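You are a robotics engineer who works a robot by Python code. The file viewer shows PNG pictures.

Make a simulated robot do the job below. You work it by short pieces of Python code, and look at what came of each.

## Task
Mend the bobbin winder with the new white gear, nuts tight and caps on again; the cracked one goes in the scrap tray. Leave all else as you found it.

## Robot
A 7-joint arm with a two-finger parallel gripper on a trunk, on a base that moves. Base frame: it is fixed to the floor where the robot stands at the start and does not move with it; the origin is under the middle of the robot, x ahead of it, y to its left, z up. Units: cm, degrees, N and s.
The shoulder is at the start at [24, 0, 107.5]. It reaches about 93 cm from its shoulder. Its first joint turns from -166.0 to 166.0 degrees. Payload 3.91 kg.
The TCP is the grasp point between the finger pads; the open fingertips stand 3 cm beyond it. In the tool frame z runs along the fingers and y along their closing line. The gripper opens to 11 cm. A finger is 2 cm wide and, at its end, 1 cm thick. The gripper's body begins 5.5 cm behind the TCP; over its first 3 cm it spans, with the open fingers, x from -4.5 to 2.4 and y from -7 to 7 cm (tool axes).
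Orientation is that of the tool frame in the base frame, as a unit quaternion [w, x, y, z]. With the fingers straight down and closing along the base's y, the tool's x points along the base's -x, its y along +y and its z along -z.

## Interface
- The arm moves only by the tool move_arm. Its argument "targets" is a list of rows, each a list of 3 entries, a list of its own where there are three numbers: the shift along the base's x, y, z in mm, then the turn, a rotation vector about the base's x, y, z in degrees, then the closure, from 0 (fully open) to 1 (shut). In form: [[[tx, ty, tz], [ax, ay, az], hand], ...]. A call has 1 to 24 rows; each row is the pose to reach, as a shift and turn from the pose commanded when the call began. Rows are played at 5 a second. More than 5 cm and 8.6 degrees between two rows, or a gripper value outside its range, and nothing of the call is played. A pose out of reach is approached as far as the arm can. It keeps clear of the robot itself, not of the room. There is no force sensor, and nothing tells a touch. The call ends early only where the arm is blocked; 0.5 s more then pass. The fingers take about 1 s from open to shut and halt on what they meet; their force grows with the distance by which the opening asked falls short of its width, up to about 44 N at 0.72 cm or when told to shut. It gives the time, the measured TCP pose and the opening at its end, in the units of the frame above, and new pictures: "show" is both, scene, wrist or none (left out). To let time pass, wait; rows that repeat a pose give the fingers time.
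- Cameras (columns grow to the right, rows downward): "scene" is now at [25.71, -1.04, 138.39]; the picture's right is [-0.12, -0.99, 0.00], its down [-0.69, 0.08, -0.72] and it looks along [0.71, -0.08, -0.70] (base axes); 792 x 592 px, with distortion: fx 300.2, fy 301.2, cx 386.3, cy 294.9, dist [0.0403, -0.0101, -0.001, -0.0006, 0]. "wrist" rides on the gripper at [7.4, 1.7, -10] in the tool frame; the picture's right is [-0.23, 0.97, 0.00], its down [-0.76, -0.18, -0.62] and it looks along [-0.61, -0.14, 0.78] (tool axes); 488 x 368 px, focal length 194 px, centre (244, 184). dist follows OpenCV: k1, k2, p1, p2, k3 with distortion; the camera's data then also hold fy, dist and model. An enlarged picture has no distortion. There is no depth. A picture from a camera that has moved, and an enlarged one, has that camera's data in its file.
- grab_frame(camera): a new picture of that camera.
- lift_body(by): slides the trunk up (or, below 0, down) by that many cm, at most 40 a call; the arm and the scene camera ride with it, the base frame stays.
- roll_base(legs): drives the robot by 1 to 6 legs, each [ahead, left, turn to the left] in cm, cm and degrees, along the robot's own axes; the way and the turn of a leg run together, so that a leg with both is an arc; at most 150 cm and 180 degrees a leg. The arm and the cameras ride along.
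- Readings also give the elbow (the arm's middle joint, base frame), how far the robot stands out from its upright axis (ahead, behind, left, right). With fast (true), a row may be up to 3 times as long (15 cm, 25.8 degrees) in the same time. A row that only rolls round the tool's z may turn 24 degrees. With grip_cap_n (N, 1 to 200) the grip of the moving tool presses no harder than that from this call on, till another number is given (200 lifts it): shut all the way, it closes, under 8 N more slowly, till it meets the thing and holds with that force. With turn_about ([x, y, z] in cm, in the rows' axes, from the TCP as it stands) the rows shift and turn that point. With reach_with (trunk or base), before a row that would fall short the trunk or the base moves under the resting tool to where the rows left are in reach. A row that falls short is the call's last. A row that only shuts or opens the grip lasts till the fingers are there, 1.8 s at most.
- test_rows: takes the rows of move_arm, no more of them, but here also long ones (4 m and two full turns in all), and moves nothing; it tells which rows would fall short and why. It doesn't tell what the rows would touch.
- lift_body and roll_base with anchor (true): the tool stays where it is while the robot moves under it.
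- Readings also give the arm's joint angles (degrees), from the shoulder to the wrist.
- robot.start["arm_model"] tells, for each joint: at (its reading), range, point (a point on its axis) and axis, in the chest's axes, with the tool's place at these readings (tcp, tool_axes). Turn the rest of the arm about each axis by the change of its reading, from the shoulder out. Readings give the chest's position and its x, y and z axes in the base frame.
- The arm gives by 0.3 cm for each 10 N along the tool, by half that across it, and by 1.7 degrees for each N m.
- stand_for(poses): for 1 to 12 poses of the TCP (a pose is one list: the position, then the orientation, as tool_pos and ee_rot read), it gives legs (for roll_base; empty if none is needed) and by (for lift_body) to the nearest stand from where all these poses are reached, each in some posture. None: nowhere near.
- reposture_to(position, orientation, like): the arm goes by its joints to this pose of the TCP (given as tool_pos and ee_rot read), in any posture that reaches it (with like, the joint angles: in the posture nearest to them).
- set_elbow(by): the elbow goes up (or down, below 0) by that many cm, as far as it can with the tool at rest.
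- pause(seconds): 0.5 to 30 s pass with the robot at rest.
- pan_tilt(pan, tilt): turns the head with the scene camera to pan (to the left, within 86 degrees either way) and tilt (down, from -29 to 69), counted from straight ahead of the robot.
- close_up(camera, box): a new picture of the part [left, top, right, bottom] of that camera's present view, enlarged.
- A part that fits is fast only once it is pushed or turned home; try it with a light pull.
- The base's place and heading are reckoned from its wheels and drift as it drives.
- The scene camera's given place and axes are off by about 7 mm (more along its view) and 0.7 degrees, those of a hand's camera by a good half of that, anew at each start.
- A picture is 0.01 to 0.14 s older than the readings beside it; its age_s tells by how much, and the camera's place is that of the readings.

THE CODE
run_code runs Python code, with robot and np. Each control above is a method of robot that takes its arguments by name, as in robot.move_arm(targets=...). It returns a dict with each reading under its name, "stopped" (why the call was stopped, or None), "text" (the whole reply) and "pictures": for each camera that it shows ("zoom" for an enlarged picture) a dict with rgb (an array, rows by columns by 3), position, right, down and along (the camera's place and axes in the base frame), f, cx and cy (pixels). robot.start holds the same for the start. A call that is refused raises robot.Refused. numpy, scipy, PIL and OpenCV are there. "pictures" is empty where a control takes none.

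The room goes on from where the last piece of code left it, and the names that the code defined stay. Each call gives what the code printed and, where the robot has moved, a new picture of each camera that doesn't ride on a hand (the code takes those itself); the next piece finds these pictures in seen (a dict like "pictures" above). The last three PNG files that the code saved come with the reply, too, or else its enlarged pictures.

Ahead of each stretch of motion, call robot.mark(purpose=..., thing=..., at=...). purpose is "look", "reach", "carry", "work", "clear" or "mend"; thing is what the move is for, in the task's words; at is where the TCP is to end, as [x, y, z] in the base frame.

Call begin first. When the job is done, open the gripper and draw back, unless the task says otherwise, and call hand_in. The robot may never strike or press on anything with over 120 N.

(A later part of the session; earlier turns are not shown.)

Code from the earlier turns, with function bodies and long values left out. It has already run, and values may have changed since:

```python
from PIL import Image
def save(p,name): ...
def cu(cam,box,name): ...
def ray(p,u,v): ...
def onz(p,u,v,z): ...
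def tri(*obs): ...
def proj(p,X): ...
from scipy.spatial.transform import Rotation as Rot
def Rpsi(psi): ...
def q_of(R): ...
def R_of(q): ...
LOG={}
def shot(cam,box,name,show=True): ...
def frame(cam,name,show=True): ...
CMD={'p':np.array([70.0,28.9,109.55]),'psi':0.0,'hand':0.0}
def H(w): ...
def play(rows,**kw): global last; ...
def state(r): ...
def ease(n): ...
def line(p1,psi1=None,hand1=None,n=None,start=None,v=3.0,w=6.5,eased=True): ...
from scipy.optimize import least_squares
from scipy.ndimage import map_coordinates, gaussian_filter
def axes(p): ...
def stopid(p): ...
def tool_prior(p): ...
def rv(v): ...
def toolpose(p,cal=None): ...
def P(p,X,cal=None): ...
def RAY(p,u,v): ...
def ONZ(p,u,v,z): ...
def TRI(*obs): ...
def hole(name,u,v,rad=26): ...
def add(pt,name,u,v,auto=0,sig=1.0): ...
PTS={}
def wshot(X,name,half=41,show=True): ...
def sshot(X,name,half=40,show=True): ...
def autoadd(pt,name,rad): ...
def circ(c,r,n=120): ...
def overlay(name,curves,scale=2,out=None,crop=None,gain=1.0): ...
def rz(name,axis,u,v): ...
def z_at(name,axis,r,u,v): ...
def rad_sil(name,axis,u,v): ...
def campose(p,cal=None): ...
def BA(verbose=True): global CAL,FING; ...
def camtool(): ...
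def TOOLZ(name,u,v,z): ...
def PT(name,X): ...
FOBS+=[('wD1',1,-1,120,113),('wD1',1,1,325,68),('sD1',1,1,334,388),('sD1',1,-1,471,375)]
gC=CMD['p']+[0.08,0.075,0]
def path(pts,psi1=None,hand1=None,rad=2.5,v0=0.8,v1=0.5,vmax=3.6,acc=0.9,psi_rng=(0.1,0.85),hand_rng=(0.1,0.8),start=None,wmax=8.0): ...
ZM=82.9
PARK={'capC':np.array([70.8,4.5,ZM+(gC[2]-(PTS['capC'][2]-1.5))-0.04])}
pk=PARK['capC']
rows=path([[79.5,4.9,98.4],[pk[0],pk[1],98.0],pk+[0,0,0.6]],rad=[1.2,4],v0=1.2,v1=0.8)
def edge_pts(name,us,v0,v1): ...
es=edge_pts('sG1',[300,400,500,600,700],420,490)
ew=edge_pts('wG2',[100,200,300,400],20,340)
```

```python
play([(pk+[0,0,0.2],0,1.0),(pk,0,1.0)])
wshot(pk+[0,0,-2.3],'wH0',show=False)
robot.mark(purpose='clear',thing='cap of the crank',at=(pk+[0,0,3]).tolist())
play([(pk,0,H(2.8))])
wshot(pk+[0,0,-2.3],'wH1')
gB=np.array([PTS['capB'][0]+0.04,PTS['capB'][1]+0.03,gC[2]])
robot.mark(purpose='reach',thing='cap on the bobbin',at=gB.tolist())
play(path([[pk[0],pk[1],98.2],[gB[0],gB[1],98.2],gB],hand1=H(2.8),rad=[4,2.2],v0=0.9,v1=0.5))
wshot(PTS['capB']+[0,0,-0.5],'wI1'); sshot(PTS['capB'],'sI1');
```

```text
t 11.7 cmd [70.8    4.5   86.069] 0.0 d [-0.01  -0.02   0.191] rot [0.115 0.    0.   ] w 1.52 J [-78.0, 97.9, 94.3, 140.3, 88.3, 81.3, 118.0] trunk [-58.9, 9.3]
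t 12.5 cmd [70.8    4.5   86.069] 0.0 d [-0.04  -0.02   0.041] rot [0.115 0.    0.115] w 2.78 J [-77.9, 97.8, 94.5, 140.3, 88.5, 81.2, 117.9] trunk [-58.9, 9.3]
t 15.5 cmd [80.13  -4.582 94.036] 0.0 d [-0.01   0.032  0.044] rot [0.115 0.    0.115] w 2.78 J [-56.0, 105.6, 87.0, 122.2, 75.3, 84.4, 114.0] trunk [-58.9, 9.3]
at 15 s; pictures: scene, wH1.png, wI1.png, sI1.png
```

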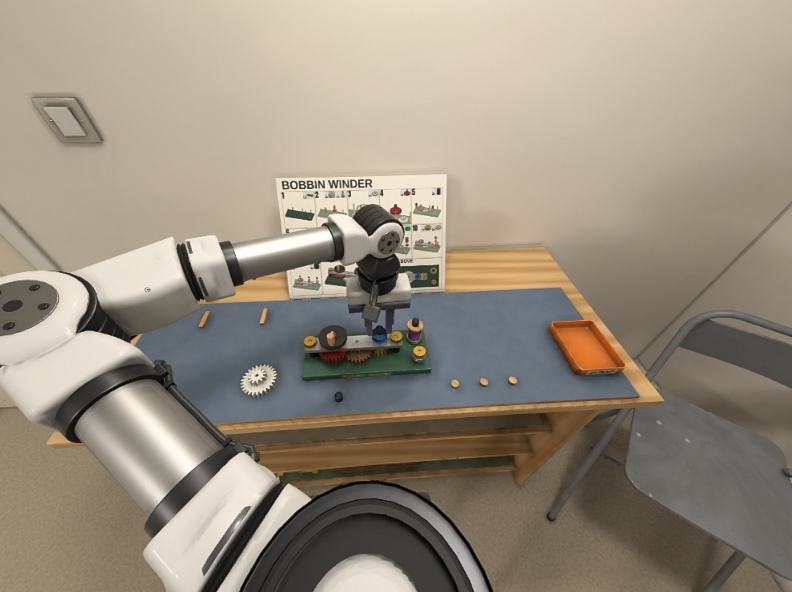

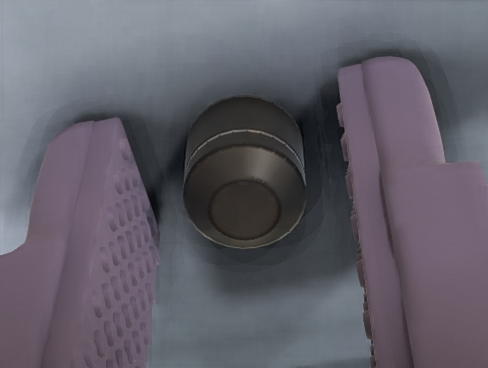

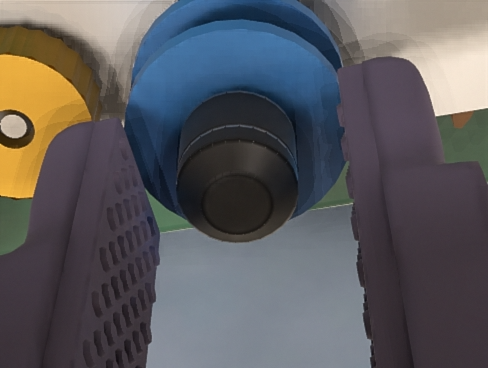

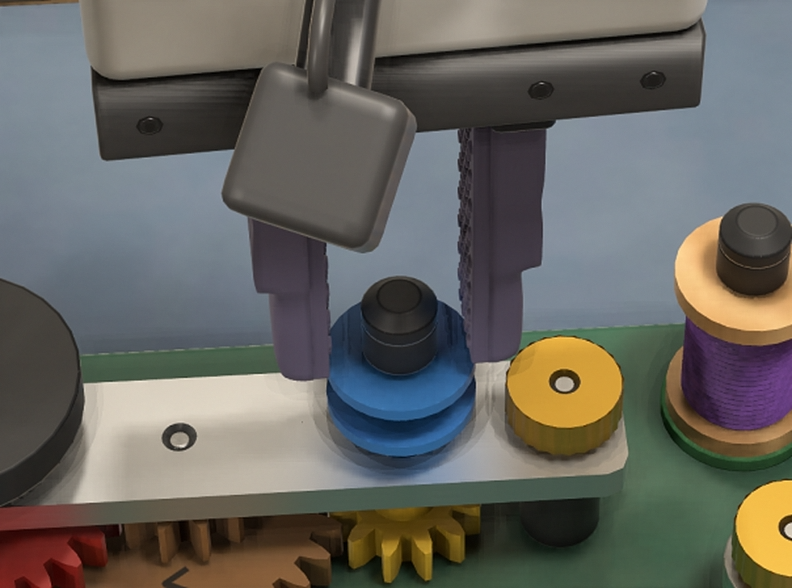

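```python
print('parked capC in tool',TOOLZ('wH1',244,210,1.70))
t=TOOLZ('wI1',236,203,1.70); print('capB in tool',t)
add('capB','wI1',236,203,sig=1.4); add('capB','sI1',399,296,sig=1.4); add('nutR','sI1',564,381,26); add('pinC','sI1',179,436,26); add('capS','sI1',756,221,sig=1.6)
FOBS+=[('wI1',1,-1,119,118),('wI1',1,1,339,69)]
for pt in ['nutR','nutT','pinC']:
    wshot(PTS[pt],'wI_'+pt,41,False); autoadd(pt,'wI_'+pt,36)
wshot(PTS['capC']+[0,0,-1.5],'wI2',50,False); wshot(PTS['pinC']+[-2.5,0,-2.5],'wI3',50,False); wshot(PTS['capB']+[-1.5,0,-7],'wI4',41,False)
gB=CMD['p']+Rpsi(0).apply([t[0],t[1],0])*0.9
robot.mark(purpose='work',thing='cap on the bobbin',at=(gB+[0,0,3.2]).tolist())
play([(gB,0,H(2.0)),(gB,0,1.0)],grip_cap_n=35)
play([(gB+[0,0,dz],0,1.0) for dz in(0.2,0.5,0.9,1.4,2.2,3.2)])
wshot(PTS['capB']+[0,0,1.5],'wJ1'); sshot(PTS['capB']+[0,0,1],'sJ1');
r=robot.grab_frame(camera='wrist'); print(r['text'])
```

```text
parked capC in tool [-0.031 -0.013  1.7  ]
capB in tool [ 0.096 -0.086  1.7  ]
nutR sI1 (564, 381) -> (564.6, 381.6) (25.1, 31.1)
pinC sI1 (179, 436) -> (179.3, 437.1) (27.8, 35.0)
nutR wI_nutR (247, 183) -> (244.0, 182.5) (37.8, 45.1)
nutT wI_nutT (241, 183) -> (238.0, 182.3) (37.6, 52.1)
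pinC wI_pinC (246, 184) -> (244.4, 182.9) (43.6, 52.1)
t 16.6 cmd [80.044 -4.66  94.036] 0.0 d [-0.044 -0.09   0.064] rot [0.115 0.    0.115] w 1.49 J [-55.9, 105.5, 87.0, 122.4, 75.4, 84.3, 113.7] trunk [-58.9, 9.3]
t 18.2 cmd [80.044 -4.66  97.236] 0.0 d [-0.184  0.2    0.124] rot [0.115 0.    0.115] w 1.49 J [-56.8, 107.4, 82.9, 121.3, 71.5, 87.0, 114.8] trunk [-58.9, 9.3]
taken
at 18 s; pictures: scene, wJ1.png, sJ1.png
```

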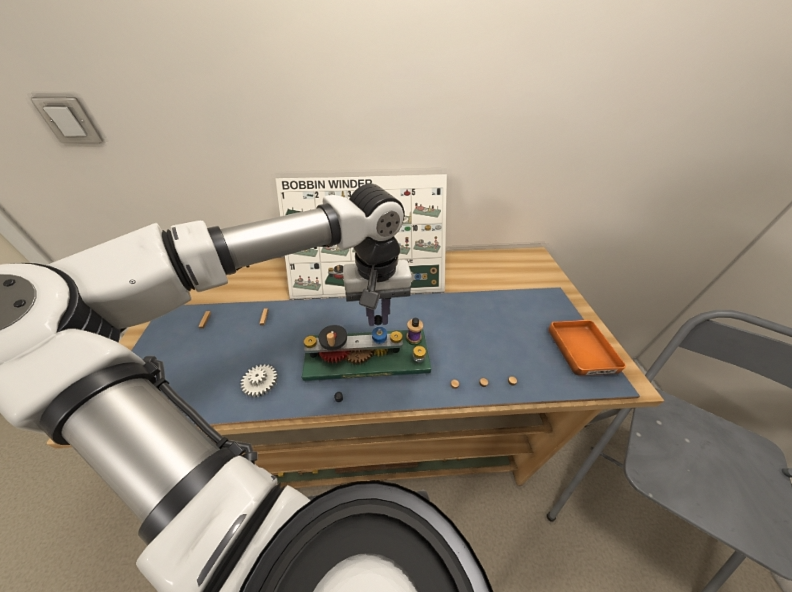

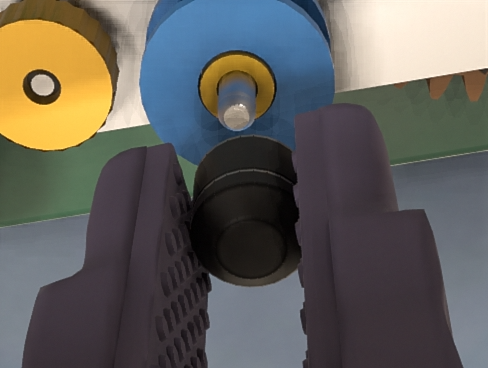

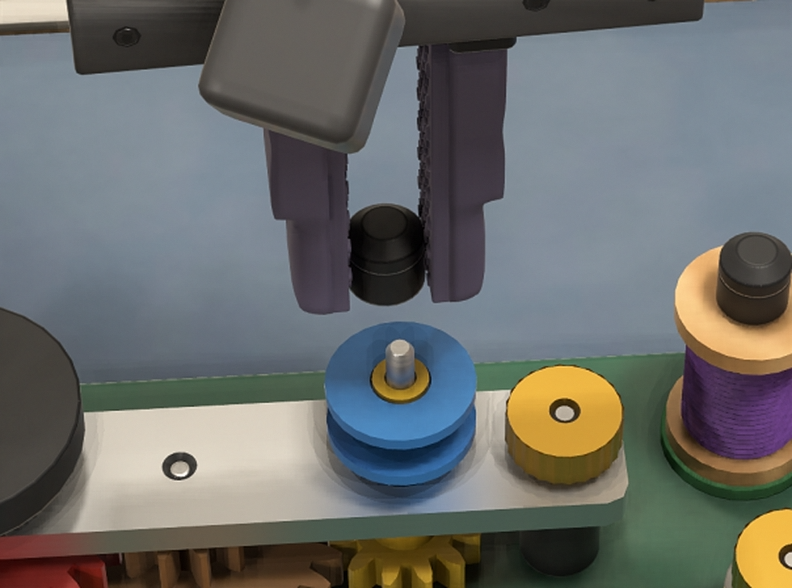

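```python
add('pinR','wJ1',236,117,sig=1.2); add('pinR','sJ1',400,347,sig=1.2); add('nutR','sJ1',564,410,26); add('pinC','sJ1',179,465,26)
for pt in ['nutR','nutT','pinC']:
    wshot(PTS[pt],'wJ_'+pt,41,False); autoadd(pt,'wJ_'+pt,34)
BA()
for n in ['wB','wC','wD1','wF1','wI1','wJ1']:
    p=LOG[n]; pos,Rt=toolpose(p); print(n,pos-p['st']['cmd'][0],np.array(p['st']['tool_pos'])-p['st']['cmd'][0],(Rot.from_matrix(Rt)*Rpsi(0).inv()).as_rotvec(degrees=True))
print('cap in tool',TOOLZ('wJ1',251,250,1.70))
PARK['capB']=np.array([71.0,-1.0,PARK['capC'][2]]); pk=PARK['capB']
robot.mark(purpose='carry',thing='cap of the bobbin',at=pk.tolist())
play(path([[pk[0],pk[1],97.6],pk],rad=[5],v0=1.2,v1=0.3))
robot.mark(purpose='clear',thing='cap of the bobbin',at=(pk+[0,0,3]).tolist())
play([(pk,0,H(3.0))])
wshot(pk+[0,0,-2.3],'wK1');
print('bob top',z_at('sJ1',PTS['pinR'],1.6,401,437),z_at('sJ1',PTS['pinR'],1.6,401,448),z_at('sJ1',PTS['pinR'],1.6,401,474),z_at('sJ1',PTS['pinR'],1.6,401,486))
```

```text
nutR sJ1 (564, 410) -> (564.8, 410.8) (24.8, 31.4)
pinC sJ1 (179, 465) -> (179.6, 466.2) (27.7, 35.1)
nutR wJ_nutR (245, 184) -> (237.8, 188.0) (34.3, 39.2)
nutT wJ_nutT (244, 182) -> (236.5, 186.5) (33.8, 44.4)
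pinC wJ_pinC (242, 184) -> (233.4, 187.3) (39.0, 45.1)
cost 22.13816571399065 w [ 0.367  0.24  -0.678 -0.367  0.039  0.311] +- [0.066 0.028 0.094 0.096 0.224 0.128] 
s [-0.959 -0.021  0.519 -0.099 -0.706 -0.462] 
fing [0.957 0.079 3.012]
stop -18.2 [ 0.001 -0.003  0.003 -0.005 -0.004 -0.001]
stop -15.5 [ 0.002 -0.006 -0.004 -0.001 -0.    -0.012]
stop 8.9 [ 0.046 -0.068  0.023 -0.024 -0.003  0.001]
stop 15.5 [ 0.029 -0.018 -0.016 -0.026 -0.001  0.006]
stop 18.2 [-0.024  0.094 -0.001  0.035  0.007 -0.02 ]
capB [80.098 -4.683 92.317] +- [0.054 0.039 0.096]
capC [80.67   4.88  92.319] +- [0.054 0.028 0.097]
capS [ 82.384 -12.697  90.925] +- [0.071 0.065 0.108]
nutL [80.982  9.672 89.188] +- [0.058 0.03  0.093]
nutR [79.939 -8.171 89.186] +- [0.053 0.045 0.095]
nutT [ 76.585 -12.572  87.781] +- [0.056 0.059 0.1  ]
pinC [80.419  0.103 88.004] +- [0.052 0.032 0.094]
pinL [80.693  4.889 91.585] +- [0.073 0.031 0.128]
pinR [80.118 -4.69  91.613] +- [0.083 0.041 0.144]
puck1 [ 70.813 -18.987  83.625] +- [0.072 0.097 0.132]
rAb [92.193 22.716 82.977] +- [0.278 0.187 0.319]
rAf [97.245 22.453 83.611] +- [0.447 0.253 0.433]
rAn [92.188 22.641 83.679] +- [0.274 0.184 0.309]
rBf [98.077 36.435 83.627] +- [0.24 0.23 0.22]
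rBn [93.131 36.674 83.563] +- [0.187 0.194 0.187]
white [76.788 20.553 85.195] +- [0.084 0.039 0.102]
wB [ 0.088  0.036 -0.078] [0.07 0.07 0.04] [0.249 0.092 0.125]
wC [ 0.025 -0.023 -0.018] [ 0.08 -0.08  0.  ] [ 0.324 -0.171  0.142]
wD1 [-0.114 -0.067  0.025] [-0.066 -0.021  0.004] [ 0.206 -0.121  0.141]
wF1 [ 0.018 -0.006 -0.024] [-0.076  0.044 -0.036] [ 0.195 -0.126  0.144]
wI1 [ 0.036 -0.023  0.018] [-0.01   0.032  0.044] [0.188 0.008 0.123]
wJ1 [-0.071  0.221 -0.001] [-0.184  0.2    0.124] [0.2   0.048 0.152]
cap in tool [-0.1   -0.015  1.7  ]
t 20.6 cmd [71.    -1.    86.069] 0.0 d [0.02  0.12  0.011] rot [ 0.115 -0.115  0.115] w 1.49 J [-67.9, 101.1, 95.6, 140.5, 87.2, 78.0, 108.1] trunk [-58.9, 9.3]
t 21.4 cmd [71.    -1.    86.069] 0.0 d [0.04  0.11  0.011] rot [0.115 0.    0.115] w 3.0 J [-67.8, 101.1, 95.6, 140.4, 87.2, 78.0, 108.1] trunk [-58.9, 9.3]
bob top 90.65880574693169 90.29505189172544 89.42310724817952 89.01479578452303
at 21 s; pictures: scene, wK1.png
```

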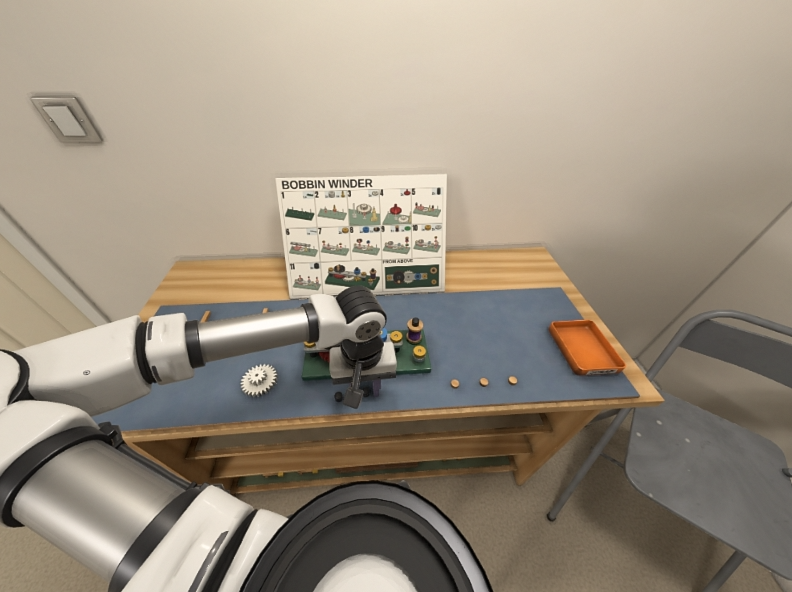

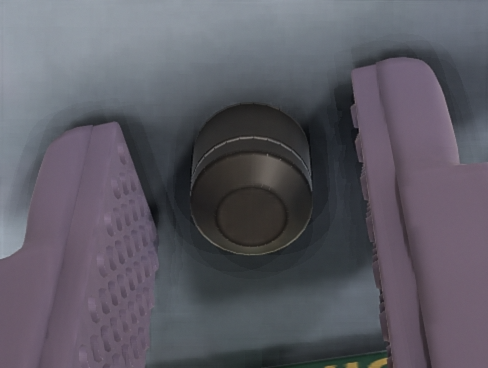

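```python
PCAP={'capC':ONZ('wH1',244,210,ZM+1.5),'capB':ONZ('wK1',251,216,ZM+1.5)}; print(PCAP)
ax=PTS['nutL']-PTS['nutR']; TH=-np.degrees(np.arctan2(ax[0],ax[1])); PS=90+TH; print(TH)
gBob=np.array([PTS['pinR'][0],PTS['pinR'][1],92.12])
robot.mark(purpose='reach',thing='blue bobbin',at=gBob.tolist())
rows=path([[pk[0],pk[1],97.0],[gBob[0],gBob[1],97.0],gBob],psi1=PS,hand1=H(4.4),rad=[4,2.2],v0=0.9,v1=0.5,psi_rng=(0.1,0.8),hand_rng=(0.15,0.6))
print(len(rows)); play(rows)
wshot(PTS['pinR']+[0,0,-1.2],'wL1',50); frame('wrist','wL');
```

```text
{'capC': array([70.785,  4.49 , 84.4  ]), 'capB': array([71.099, -0.929, 84.4  ])}
-3.3454410892420445
16
t 25.0 cmd [80.118 -4.69  92.12 ] 86.65 d [ 0.152  0.    -0.02 ] rot [-0.157  0.167 -0.219] w 4.39 J [-55.6, 104.9, 89.5, 122.5, 77.0, 82.4, 27.4] trunk [-58.9, 9.3]
at 25 s; pictures: scene, wL1.png, wL.png
```

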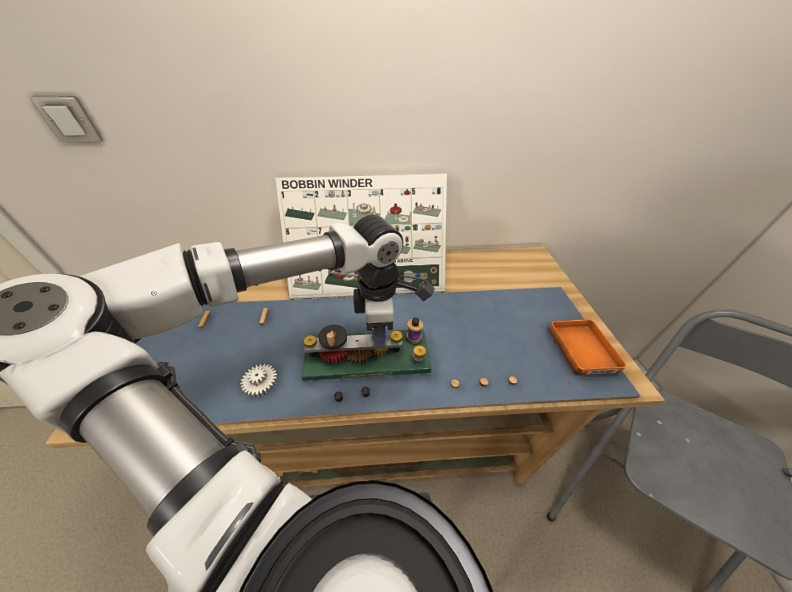

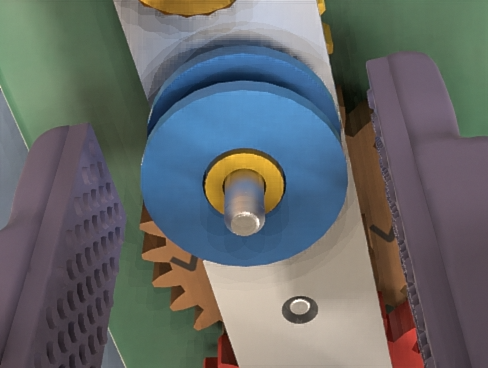

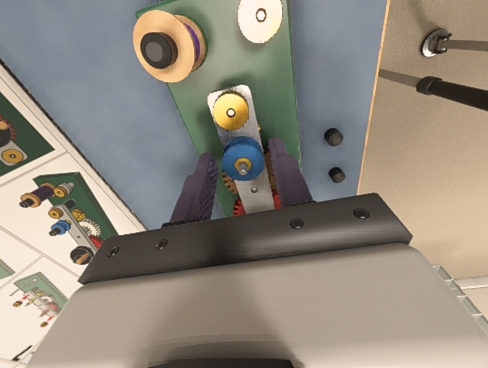

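```python
add('pinR','wL1',245,222,sig=1.2); add('pinC','wL1',299,310,26)
FOBS+=[('wL1',1,-1,86,123),('wL1',1,1,367,61)]
for pt in ['nutR','nutT']:
    wshot(PTS[pt],'wL_'+pt,41,False); autoadd(pt,'wL_'+pt,46)
wshot(PTS['capS'],'wL_capS',41,False); wshot([71,1.5,84.4],'wL_caps',41,False); sshot([71,1.5,84.4],'sL_caps',40)
im=np.vstack([np.hstack([LOG['wL_nutR']['rgb'],LOG['wL_nutT']['rgb']]),np.hstack([LOG['wL_capS']['rgb'],LOG['wL_caps']['rgb']])]); Image.fromarray(im).save('m.png')
BA()
print('pin in tool',TOOLZ('wL1',245,222,CMD['p'][2]-PTS['pinR'][2]))
```

```text
pinC wL1 (299, 310) -> (300.0, 309.9) (27.8, 36.2)
nutR wL_nutR (247, 184) -> (249.7, 177.5) (56.3, 58.7)
nutT wL_nutT (241, 98) -> (244.8, 90.1) (67.6, 89.9)
cost 25.58908142913168 w [ 0.362  0.24  -0.675 -0.384  0.043  0.345] +- [0.052 0.025 0.086 0.082 0.166 0.115] 
s [-0.99  -0.017  0.528 -0.087 -0.706 -0.499] 
fing [0.957 0.082 3.011]
stop -18.2 [ 0.    -0.004  0.001 -0.004 -0.004 -0.002]
stop -15.5 [ 0.002 -0.006 -0.004 -0.002 -0.    -0.012]
stop 15.5 [ 0.015 -0.03  -0.027 -0.029  0.002  0.005]
stop 18.2 [-0.037  0.081 -0.01   0.036  0.009 -0.02 ]
stop 25.0 [ 0.044  0.027  0.04   0.003  0.001 -0.001]
capB [80.093 -4.697 92.293] +- [0.044 0.033 0.087]
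capC [80.671  4.872 92.297] +- [0.046 0.026 0.089]
capS [ 82.376 -12.717  90.897] +- [0.058 0.055 0.095]
nutL [80.988  9.669 89.163] +- [0.045 0.027 0.081]
nutR [79.931 -8.186 89.16 ] +- [0.038 0.035 0.081]
nutT [ 76.572 -12.588  87.753] +- [0.043 0.046 0.084]
pinC [80.417  0.093 87.977] +- [0.036 0.025 0.081]
pinL [80.695  4.882 91.561] +- [0.066 0.029 0.123]
pinR [80.133 -4.714 91.539] +- [0.04  0.032 0.085]
puck1 [ 70.792 -19.003  83.592] +- [0.062 0.082 0.114]
rAb [92.204 22.71  82.963] +- [0.271 0.18  0.317]
rAf [97.255 22.443 83.6  ] +- [0.436 0.241 0.427]
rAn [92.199 22.635 83.665] +- [0.267 0.177 0.308]
rBf [98.1   36.432 83.615] +- [0.229 0.217 0.214]
rBn [93.153 36.675 83.55 ] +- [0.175 0.184 0.182]
white [76.794 20.557 85.178] +- [0.068 0.037 0.09 ]
  out ('wL1', 1, -1, 86, 123) [ 2.025 -0.244]
pin in tool [0.09  0.107 0.581]
at 25 s; pictures: sL_caps.png, m.png
```

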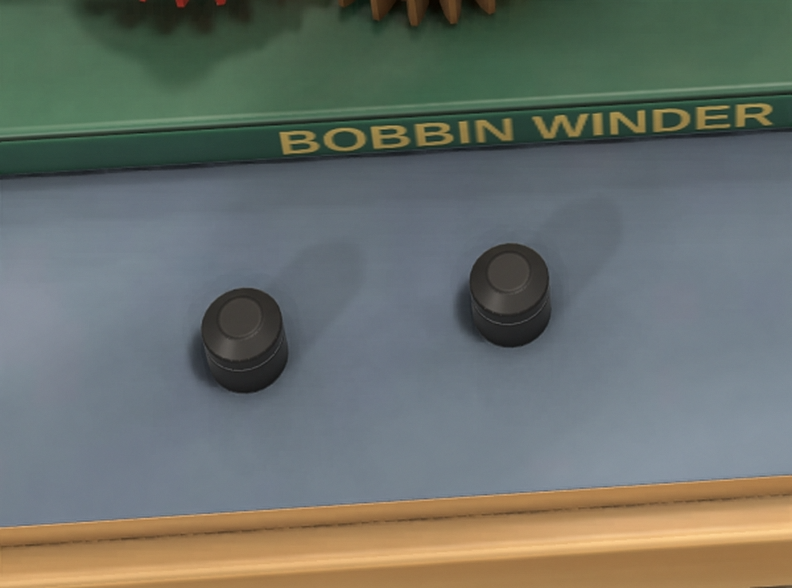

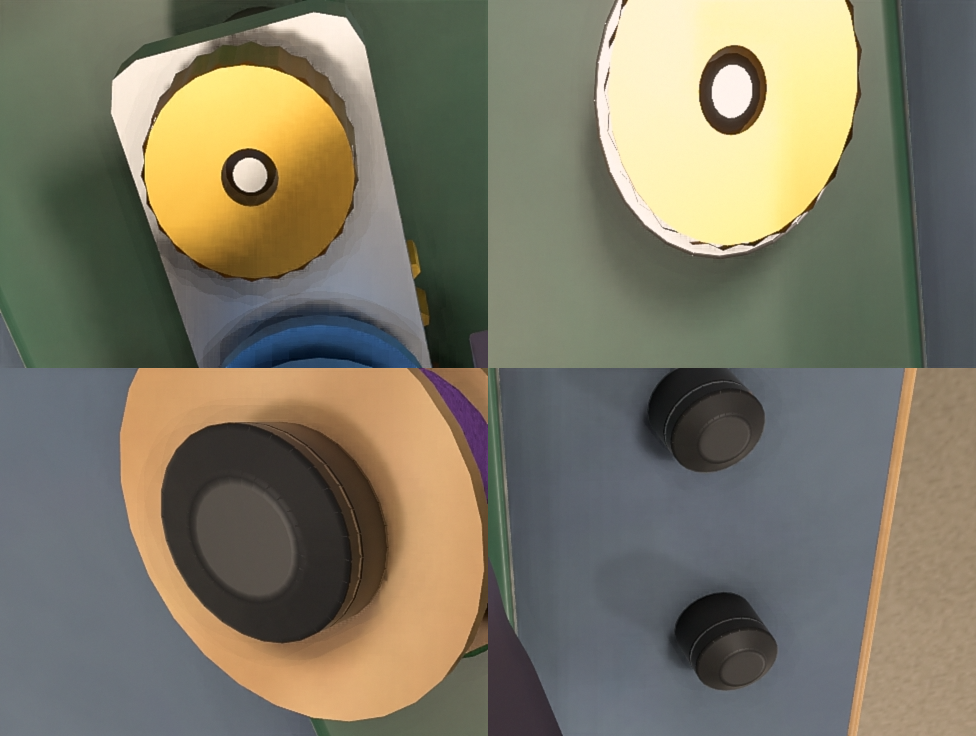

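```python
add('capS','wL_capS',245,170,sig=2)
add('pkB','wL_caps',237,71,sig=1.4);add('pkB','sL_caps',508,272,sig=1.4);add('pkB','wK1',251,216,sig=1.4)
add('pkC','wL_caps',255,300,sig=1.4);add('pkC','sL_caps',239,317,sig=1.4);add('pkC','wH1',244,210,sig=1.4)
BA(False); print(PTS['pkB'],PTS['pkC'],PTS['capB'])
t=TOOLZ('wL1',245,222,CMD['p'][2]-PTS['pinR'][2])
gBob=CMD['p']+Rpsi(PS).apply([t[0],t[1],0])*0.9
robot.mark(purpose='work',thing='blue bobbin',at=(gBob+[0,0,3.8]).tolist())
play([(gBob,PS,H(3.7)),(gBob,PS,1.0)],grip_cap_n=18)
wshot(PTS['pinR']+[0,0,-1.2],'wM0',50,False)
play([(gBob+[0,0,dz],PS,1.0) for dz in(0.25,0.6,1.1,1.7,2.4,3.2,3.8)])
wshot(PTS['pinR']+[0,0,0.8],'wM1',55); sshot(PTS['capB']+[0,0,-1],'sM1');
```

```text
[71.136 -0.877 84.386] [70.829  4.479 84.373] [80.09  -4.713 92.29 ]
t 26.3 cmd [80.015 -4.764 92.12 ] 86.65 d [ 0.065  0.054 -0.06 ] rot [-0.157  0.167 -0.219] w 3.15 J [-55.6, 104.9, 89.5, 122.8, 77.0, 82.4, 27.1] trunk [-58.9, 9.3]
t 28.1 cmd [80.015 -4.764 95.92 ] 86.65 d [0.145 0.004 0.08 ] rot [-0.157  0.167 -0.219] w 3.15 J [-56.2, 107.3, 84.8, 121.5, 72.4, 85.3, 28.3] trunk [-58.9, 9.3]
at 28 s; pictures: scene, wM1.png, sM1.png
```

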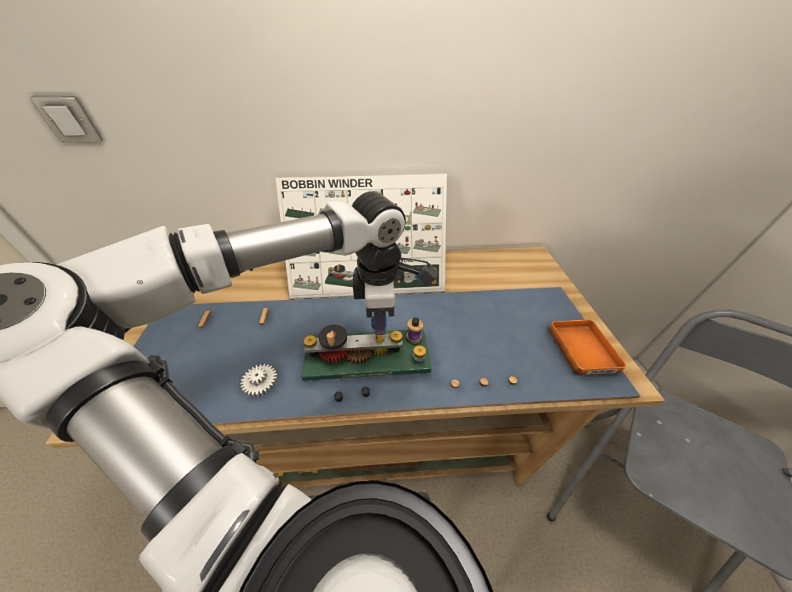

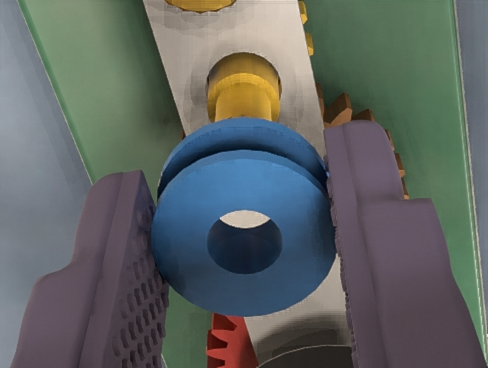

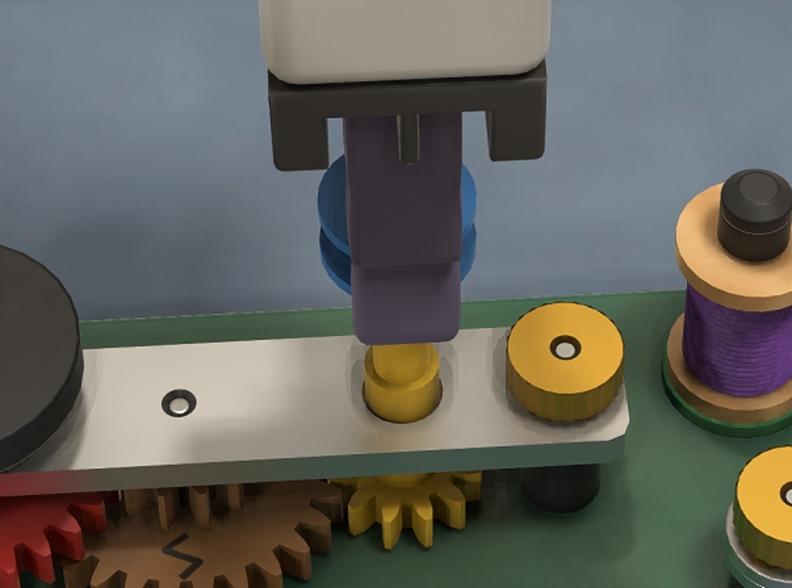

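```python
ZM=82.88
PARK['bob']=np.array([70.6,-7.0,85.98]); pk=PARK['bob']
robot.mark(purpose='carry',thing='blue bobbin',at=pk.tolist())
play(path([[pk[0],pk[1],96.3],pk],rad=[4],v0=1.2,v1=0.3))
robot.mark(purpose='clear',thing='blue bobbin',at=(pk+[0,0,3]).tolist())
play([(pk,PS,H(4.3))])
wshot(pk+[0,0,-2.0],'wN1',50)
PK=PS-45
gK=np.array([PTS['pinL'][0],PTS['pinL'][1],92.55])
robot.mark(purpose='reach',thing='crank',at=gK.tolist())
rows=path([[pk[0],pk[1],98.2],[gK[0],gK[1],98.2],gK+[0,0,0.0]],psi1=PK,hand1=H(7.2),rad=[4,2.0],v0=0.9,v1=0.5,psi_rng=(0.15,0.75),hand_rng=(0.15,0.55))
print(len(rows)); play(rows)
wshot(PTS['pinL']+[0,0,-1.2],'wO1',62); sshot(PTS['capC']+[0,0,-1],'sO1');
```

```text
t 30.3 cmd [70.6  -7.   85.98] 86.65 d [ 0.08 -0.04  0.07] rot [-0.157  0.167 -0.219] w 3.15 J [-55.9, 103.8, 96.7, 139.5, 85.8, 75.2, 11.4] trunk [-58.9, 9.3]
t 31.1 cmd [70.6  -7.   85.98] 86.65 d [ 0.09 -0.04  0.08] rot [-0.157  0.167 -0.219] w 4.33 J [-55.9, 103.8, 96.7, 139.5, 85.8, 75.2, 11.4] trunk [-58.9, 9.3]
13
t 34.3 cmd [80.679  4.879 92.55 ] 41.65 d [ 0.271 -0.089  0.1  ] rot [-0.148  0.066 -0.073] w 7.18 J [-67.8, 95.9, 84.2, 121.1, 81.7, 91.8, 84.7] trunk [-58.9, 9.3]
at 34 s; pictures: scene, wN1.png, wO1.png, sO1.png
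```

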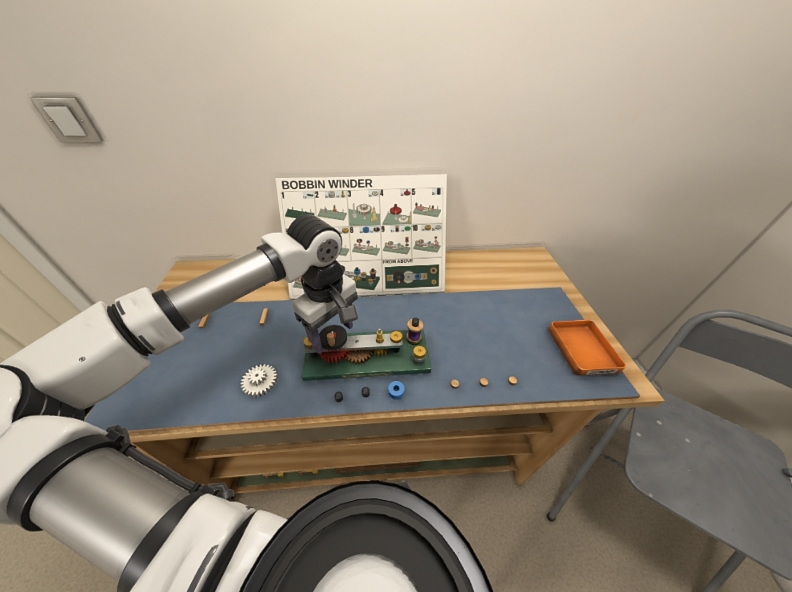

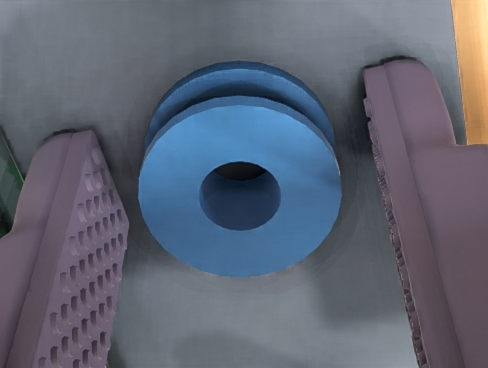

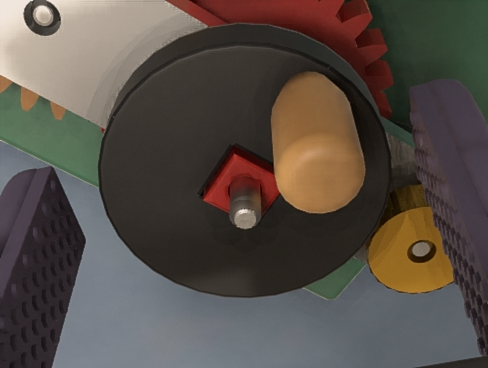

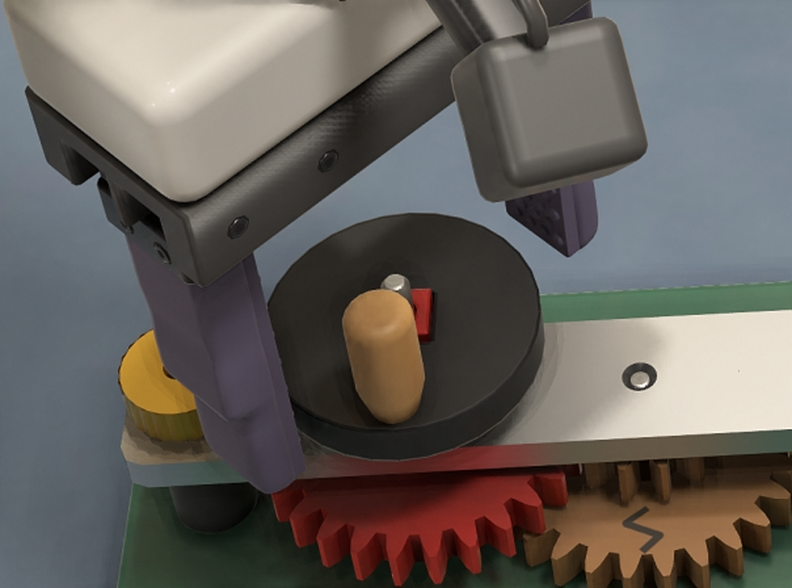

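```python
add('pinL','wO1',245,217,sig=1.2); add('pinL','sO1',396,282,sig=1.4); add('pinC','sO1',639,376,26)
FOBS+=[('wO1',1,-1,51,167),('sO1',1,-1,570,256)]
for pt in ['nutR','pinC']:
    wshot(PTS[pt],'wO_'+pt,41,False); autoadd(pt,'wO_'+pt,40)
wshot(PTS['pinR'],'wO_pinR',41,True); wshot(PTS['pinL']+[0,0,-1],'wO2',41,True)
BA()
t=TOOLZ('wO1',245,217,toolpose(LOG['wO1'])[0][2]-PTS['pinL'][2]); print(t, toolpose(LOG['wO1'])[0]-CMD['p'])
```

```text
pinC sO1 (639, 376) -> (639.6, 376.7) (28.0, 34.9)
nutR wO_nutR (245, 182) -> (252.6, 183.6) (54.8, 93.0)
pinC wO_pinC (242, 185) -> (246.8, 186.8) (51.5, 61.0)
cost 30.537163510341422 w [ 0.35   0.235 -0.709 -0.386  0.16   0.275] +- [0.047 0.025 0.08  0.078 0.127 0.101] 
s [-0.986 -0.037  0.651 -0.11  -0.609 -0.455] 
fing [0.96  0.085 3.013]
stop -34.3 [-0.009  0.004 -0.005 -0.003  0.016  0.01 ]
stop -25.0 [-0.019 -0.019 -0.011 -0.031  0.036 -0.011]
stop 21.4 [ 0.021  0.053  0.006  0.003 -0.002  0.   ]
stop 25.0 [0.034 0.023 0.035 0.006 0.003 0.01 ]
stop 34.3 [ 0.007 -0.056  0.001 -0.011  0.015  0.031]
capB [80.088 -4.704 92.285] +- [0.042 0.03  0.085]
capC [80.656  4.879 92.289] +- [0.043 0.025 0.087]
capS [ 82.388 -12.757  90.86 ] +- [0.047 0.041 0.087]
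nutL [80.96   9.681 89.153] +- [0.037 0.025 0.079]
nutR [79.923 -8.198 89.15 ] +- [0.036 0.031 0.078]
nutT [ 76.564 -12.614  87.741] +- [0.04  0.037 0.082]
pinC [80.401  0.093 87.961] +- [0.031 0.022 0.078]
pinL [80.694  4.879 91.515] +- [0.049 0.025 0.097]
pinR [80.121 -4.719 91.54 ] +- [0.037 0.029 0.083]
pkB [71.134 -0.87  84.389] +- [0.038 0.036 0.089]
pkC [70.827  4.484 84.377] +- [0.04  0.036 0.089]
puck1 [ 70.775 -19.045  83.583] +- [0.058 0.073 0.111]
rAb [92.126 22.724 82.972] +- [0.261 0.177 0.314]
rAf [97.163 22.454 83.615] +- [0.423 0.237 0.423]
rAn [92.124 22.65  83.672] +- [0.258 0.175 0.305]
rBf [98.02  36.462 83.601] +- [0.216 0.212 0.209]
rBn [93.075 36.704 83.541] +- [0.161 0.18  0.179]
white [76.737 20.572 85.183] +- [0.052 0.035 0.088]
[0.073 0.186 1.063] [ 0.177 -0.096  0.028]
at 34 s; pictures: wO_pinR.png, wO2.png
```

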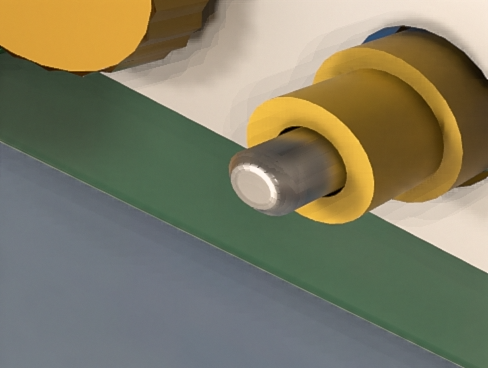

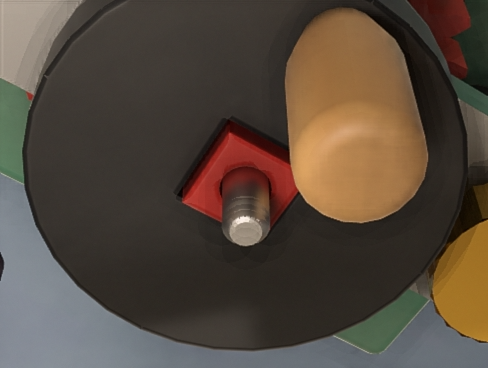

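```python
add('pinR','wO_pinR',254,186,sig=1.6); add('pinL','wO2',246,229,sig=1.4)
gK=CMD['p']+Rpsi(PK).apply([t[0],t[1],0])*0.95
robot.mark(purpose='work',thing='crank',at=(gK+[0,0,3.3]).tolist())
play([(gK,PK,H(6.3)),(gK,PK,1.0)],grip_cap_n=20)
wshot(PTS['pinL']+[0,0,-1.2],'wP0',52)
play([(gK+[0,0,dz],PK,1.0) for dz in(0.25,0.6,1.1,1.7,2.5,3.3)])
wshot(PTS['pinL']+[0,0,1.0],'wP1',62); sshot(PTS['capC']+[0,0,-1],'sP1');
```

```text
t 35.7 cmd [80.509  4.965 92.55 ] 41.65 d [ 0.241 -0.135  0.1  ] rot [-0.148  0.066 -0.18 ] w 5.69 J [-68.2, 95.9, 84.2, 121.5, 81.7, 91.8, 84.7] trunk [-58.9, 9.3]
t 37.4 cmd [80.509  4.965 95.85 ] 41.65 d [ 0.111 -0.005 -0.03 ] rot [-0.148  0.066 -0.18 ] w 5.69 J [-68.1, 98.1, 80.4, 120.6, 77.9, 94.0, 84.9] trunk [-58.9, 9.3]
at 37 s; pictures: scene, wP0.png, wP1.png, sP1.png
```

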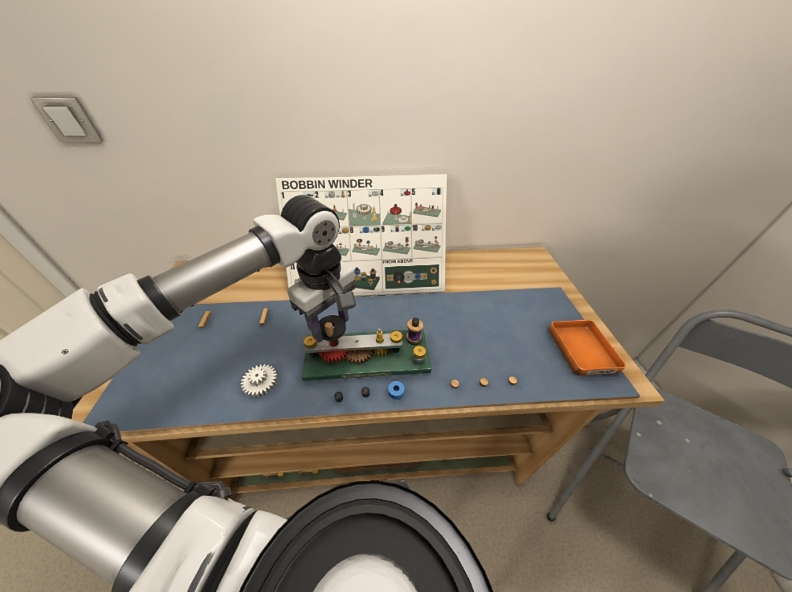

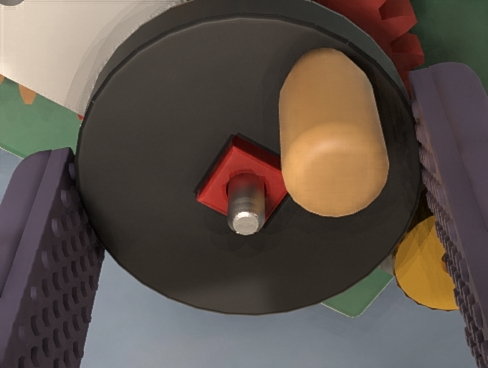

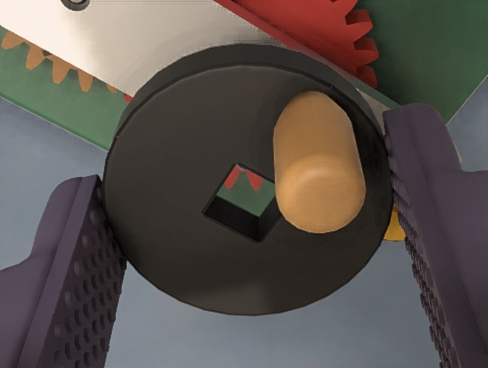

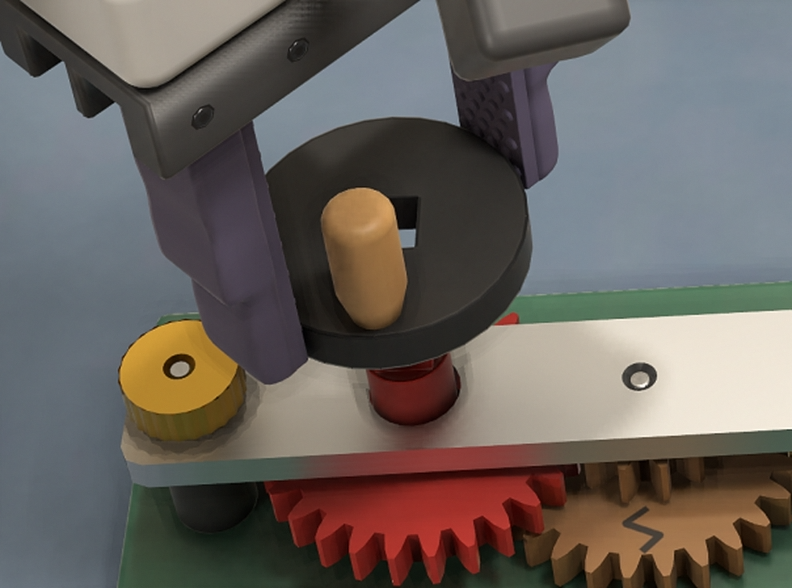

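```python
def edges(name,uv,nrm,half=6,chan=None,sign=0,sm=0.8):
    im=LOG[name]['rgb'].astype(float)
    G=[gaussian_filter(im[...,k],sm) for k in range(3)] if chan is None else [gaussian_filter(im@np.array(chan,float),sm)]
    ss=np.arange(-half,half+.01,0.25); out=[];wt=[]
    for q,n in zip(uv,nrm):
        xs=q[0]-.5+ss*n[0]; ys=q[1]-.5+ss*n[1]
        if xs.min()<1 or ys.min()<1 or xs.max()>im.shape[1]-2 or ys.max()>im.shape[0]-2: out.append(q); wt.append(0); continue
        D=np.array([np.gradient(map_coordinates(g,[ys,xs],order=1))*4 for g in G])
        m=np.sqrt((D**2).sum(0)) if sign==0 else np.maximum(sign*D.sum(0),0)
        k=np.argmax(m); out.append(q+ss[k]*n); wt.append(m[k] if 0<k<len(ss)-1 else 0)
    return np.array(out),np.array(wt)
def fit_circle(name,c,r,arcs=[(0,360)],free='xyz',tool=True,half=7,chan=None,sign=0,minw=2.0):
    """horizontal circle (tool or base frame); angles from +x toward +y"""
    pr=(lambda X:PT(name,X)) if tool else (lambda X:P(LOG[name],X))
    a=np.radians(np.concatenate([np.arange(a0,a1,3.0) for a0,a1 in arcs])); x=np.array(list(c)+[r],float); idx=['xyzr'.index(k) for k in free]
    pts=lambda x,a:x[:3]+np.c_[x[3]*np.cos(a),x[3]*np.sin(a),0*a]
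    for h in(half,max(3,half/2),2.5):
        uv=pr(pts(x,a)); tg=pr(pts(x,a+0.01))-uv; n=np.c_[tg[:,1],-tg[:,0]]; n/=np.linalg.norm(n,axis=1)[:,None]
        cc=pr(x[None,:3])[0]; n*=np.sign(((uv-cc)*n).sum(1))[:,None]
        e,w=edges(name,uv,n,h,chan,sign); ok=w>minw
        def res(y):
            z=x.copy(); z[idx]=y; return ((pr(pts(z,a))-e)*n).sum(1)[ok]
        s=least_squares(res,x[idx],loss='cauchy',f_scale=0.7); x[idx]=s.x
    return x,round(float(np.median(np.abs(s.fun))),2),int(ok.sum()),len(a)
print('disc top',z_at('sA1',PTS['pinL'],2.86,345,345),'bottom',z_at('sA1',PTS['pinL'],2.86,345,372))
for nm in('wP0','wP1'):
    k1=fit_circle(nm,[0,0,2.25],2.86,free='xyr',half=10); print(nm,k1)
    k2=fit_circle(nm,[k1[0][0],k1[0][1],3.15],k1[0][3],arcs=[(-50,50)],free='z',half=8); print(k2)
```

```text
disc top 90.17366302894811 bottom 89.27441619508038
wP0 (array([-0.039,  0.003,  2.25 ,  2.874]), 0.43, 100, 120)
(array([-0.039,  0.003,  3.418,  2.874]), 0.5, 19, 34)
wP1 (array([-0.039,  0.01 ,  2.25 ,  2.877]), 0.29, 107, 120)
(array([-0.039,  0.01 ,  3.341,  2.877]), 0.66, 34, 34)
at 37 s; pictures: none, as the robot has not moved
```

```python
PARK['crank']=np.array([86.0,17.8,86.15]); pk=PARK['crank']
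robot.mark(purpose='carry',thing='crank',at=pk.tolist())
play(path([[pk[0],pk[1],96.2],pk],rad=[5],v0=1.2,v1=0.3))
wshot(pk+[0,0,-2.4],'wQ0',62,False)
robot.mark(purpose='clear',thing='crank',at=(pk+[0,0,4]).tolist())
play([(pk,PK,H(7.0))])
wshot(pk+[0,0,-2.4],'wQ1',62); sshot(PTS['pinL']+[0,1,-3.5],'sQ1'); sshot(PTS['pinR']+[0,0,-4.5],'sQ2')
for nm in('wQ0','wQ1'): print(fit_circle(nm,[-0.1,0,2.4],2.9,free='xy',half=10))
print(fit_circle('wP1',[-0.1,0,2.4],2.9,free='xy',half=10))
print('nut',z_at('sA2',PTS['nutR'],1.29,378,298),'bottom',z_at('sA2',PTS['nutR'],1.29,378,327), fit_circle('wL_nutR',PTS['nutR'],1.25,free='xyr',tool=False))
```

```text
t 39.8 cmd [86.   17.8  86.15] 41.65 d [-0.04 -0.1   0.04] rot [ 0.122 -0.321 -0.18 ] w 5.69 J [-74.0, 90.1, 91.2, 105.7, 90.4, 88.7, 106.7] trunk [-58.9, 9.3]
t 40.6 cmd [86.   17.8  86.15] 41.65 d [-0.04 -0.08  0.01] rot [ 0.122 -0.321 -0.18 ] w 6.98 J [-74.0, 90.0, 91.2, 105.7, 90.5, 88.6, 106.8] trunk [-58.9, 9.3]
(array([-0.122, -0.009,  2.4  ,  2.9  ]), 0.4, 110, 120)
(array([-0.097,  0.017,  2.4  ,  2.9  ]), 0.66, 109, 120)
(array([-0.13 , -0.012,  2.4  ,  2.9  ]), 0.45, 104, 120)
nut 89.21233678228839 bottom 88.21471615658814 (array([79.923, -8.18 , 89.15 ,  1.237]), 0.55, 114, 120)
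at 41 s; pictures: scene, wQ1.png, sQ1.png, sQ2.png
```

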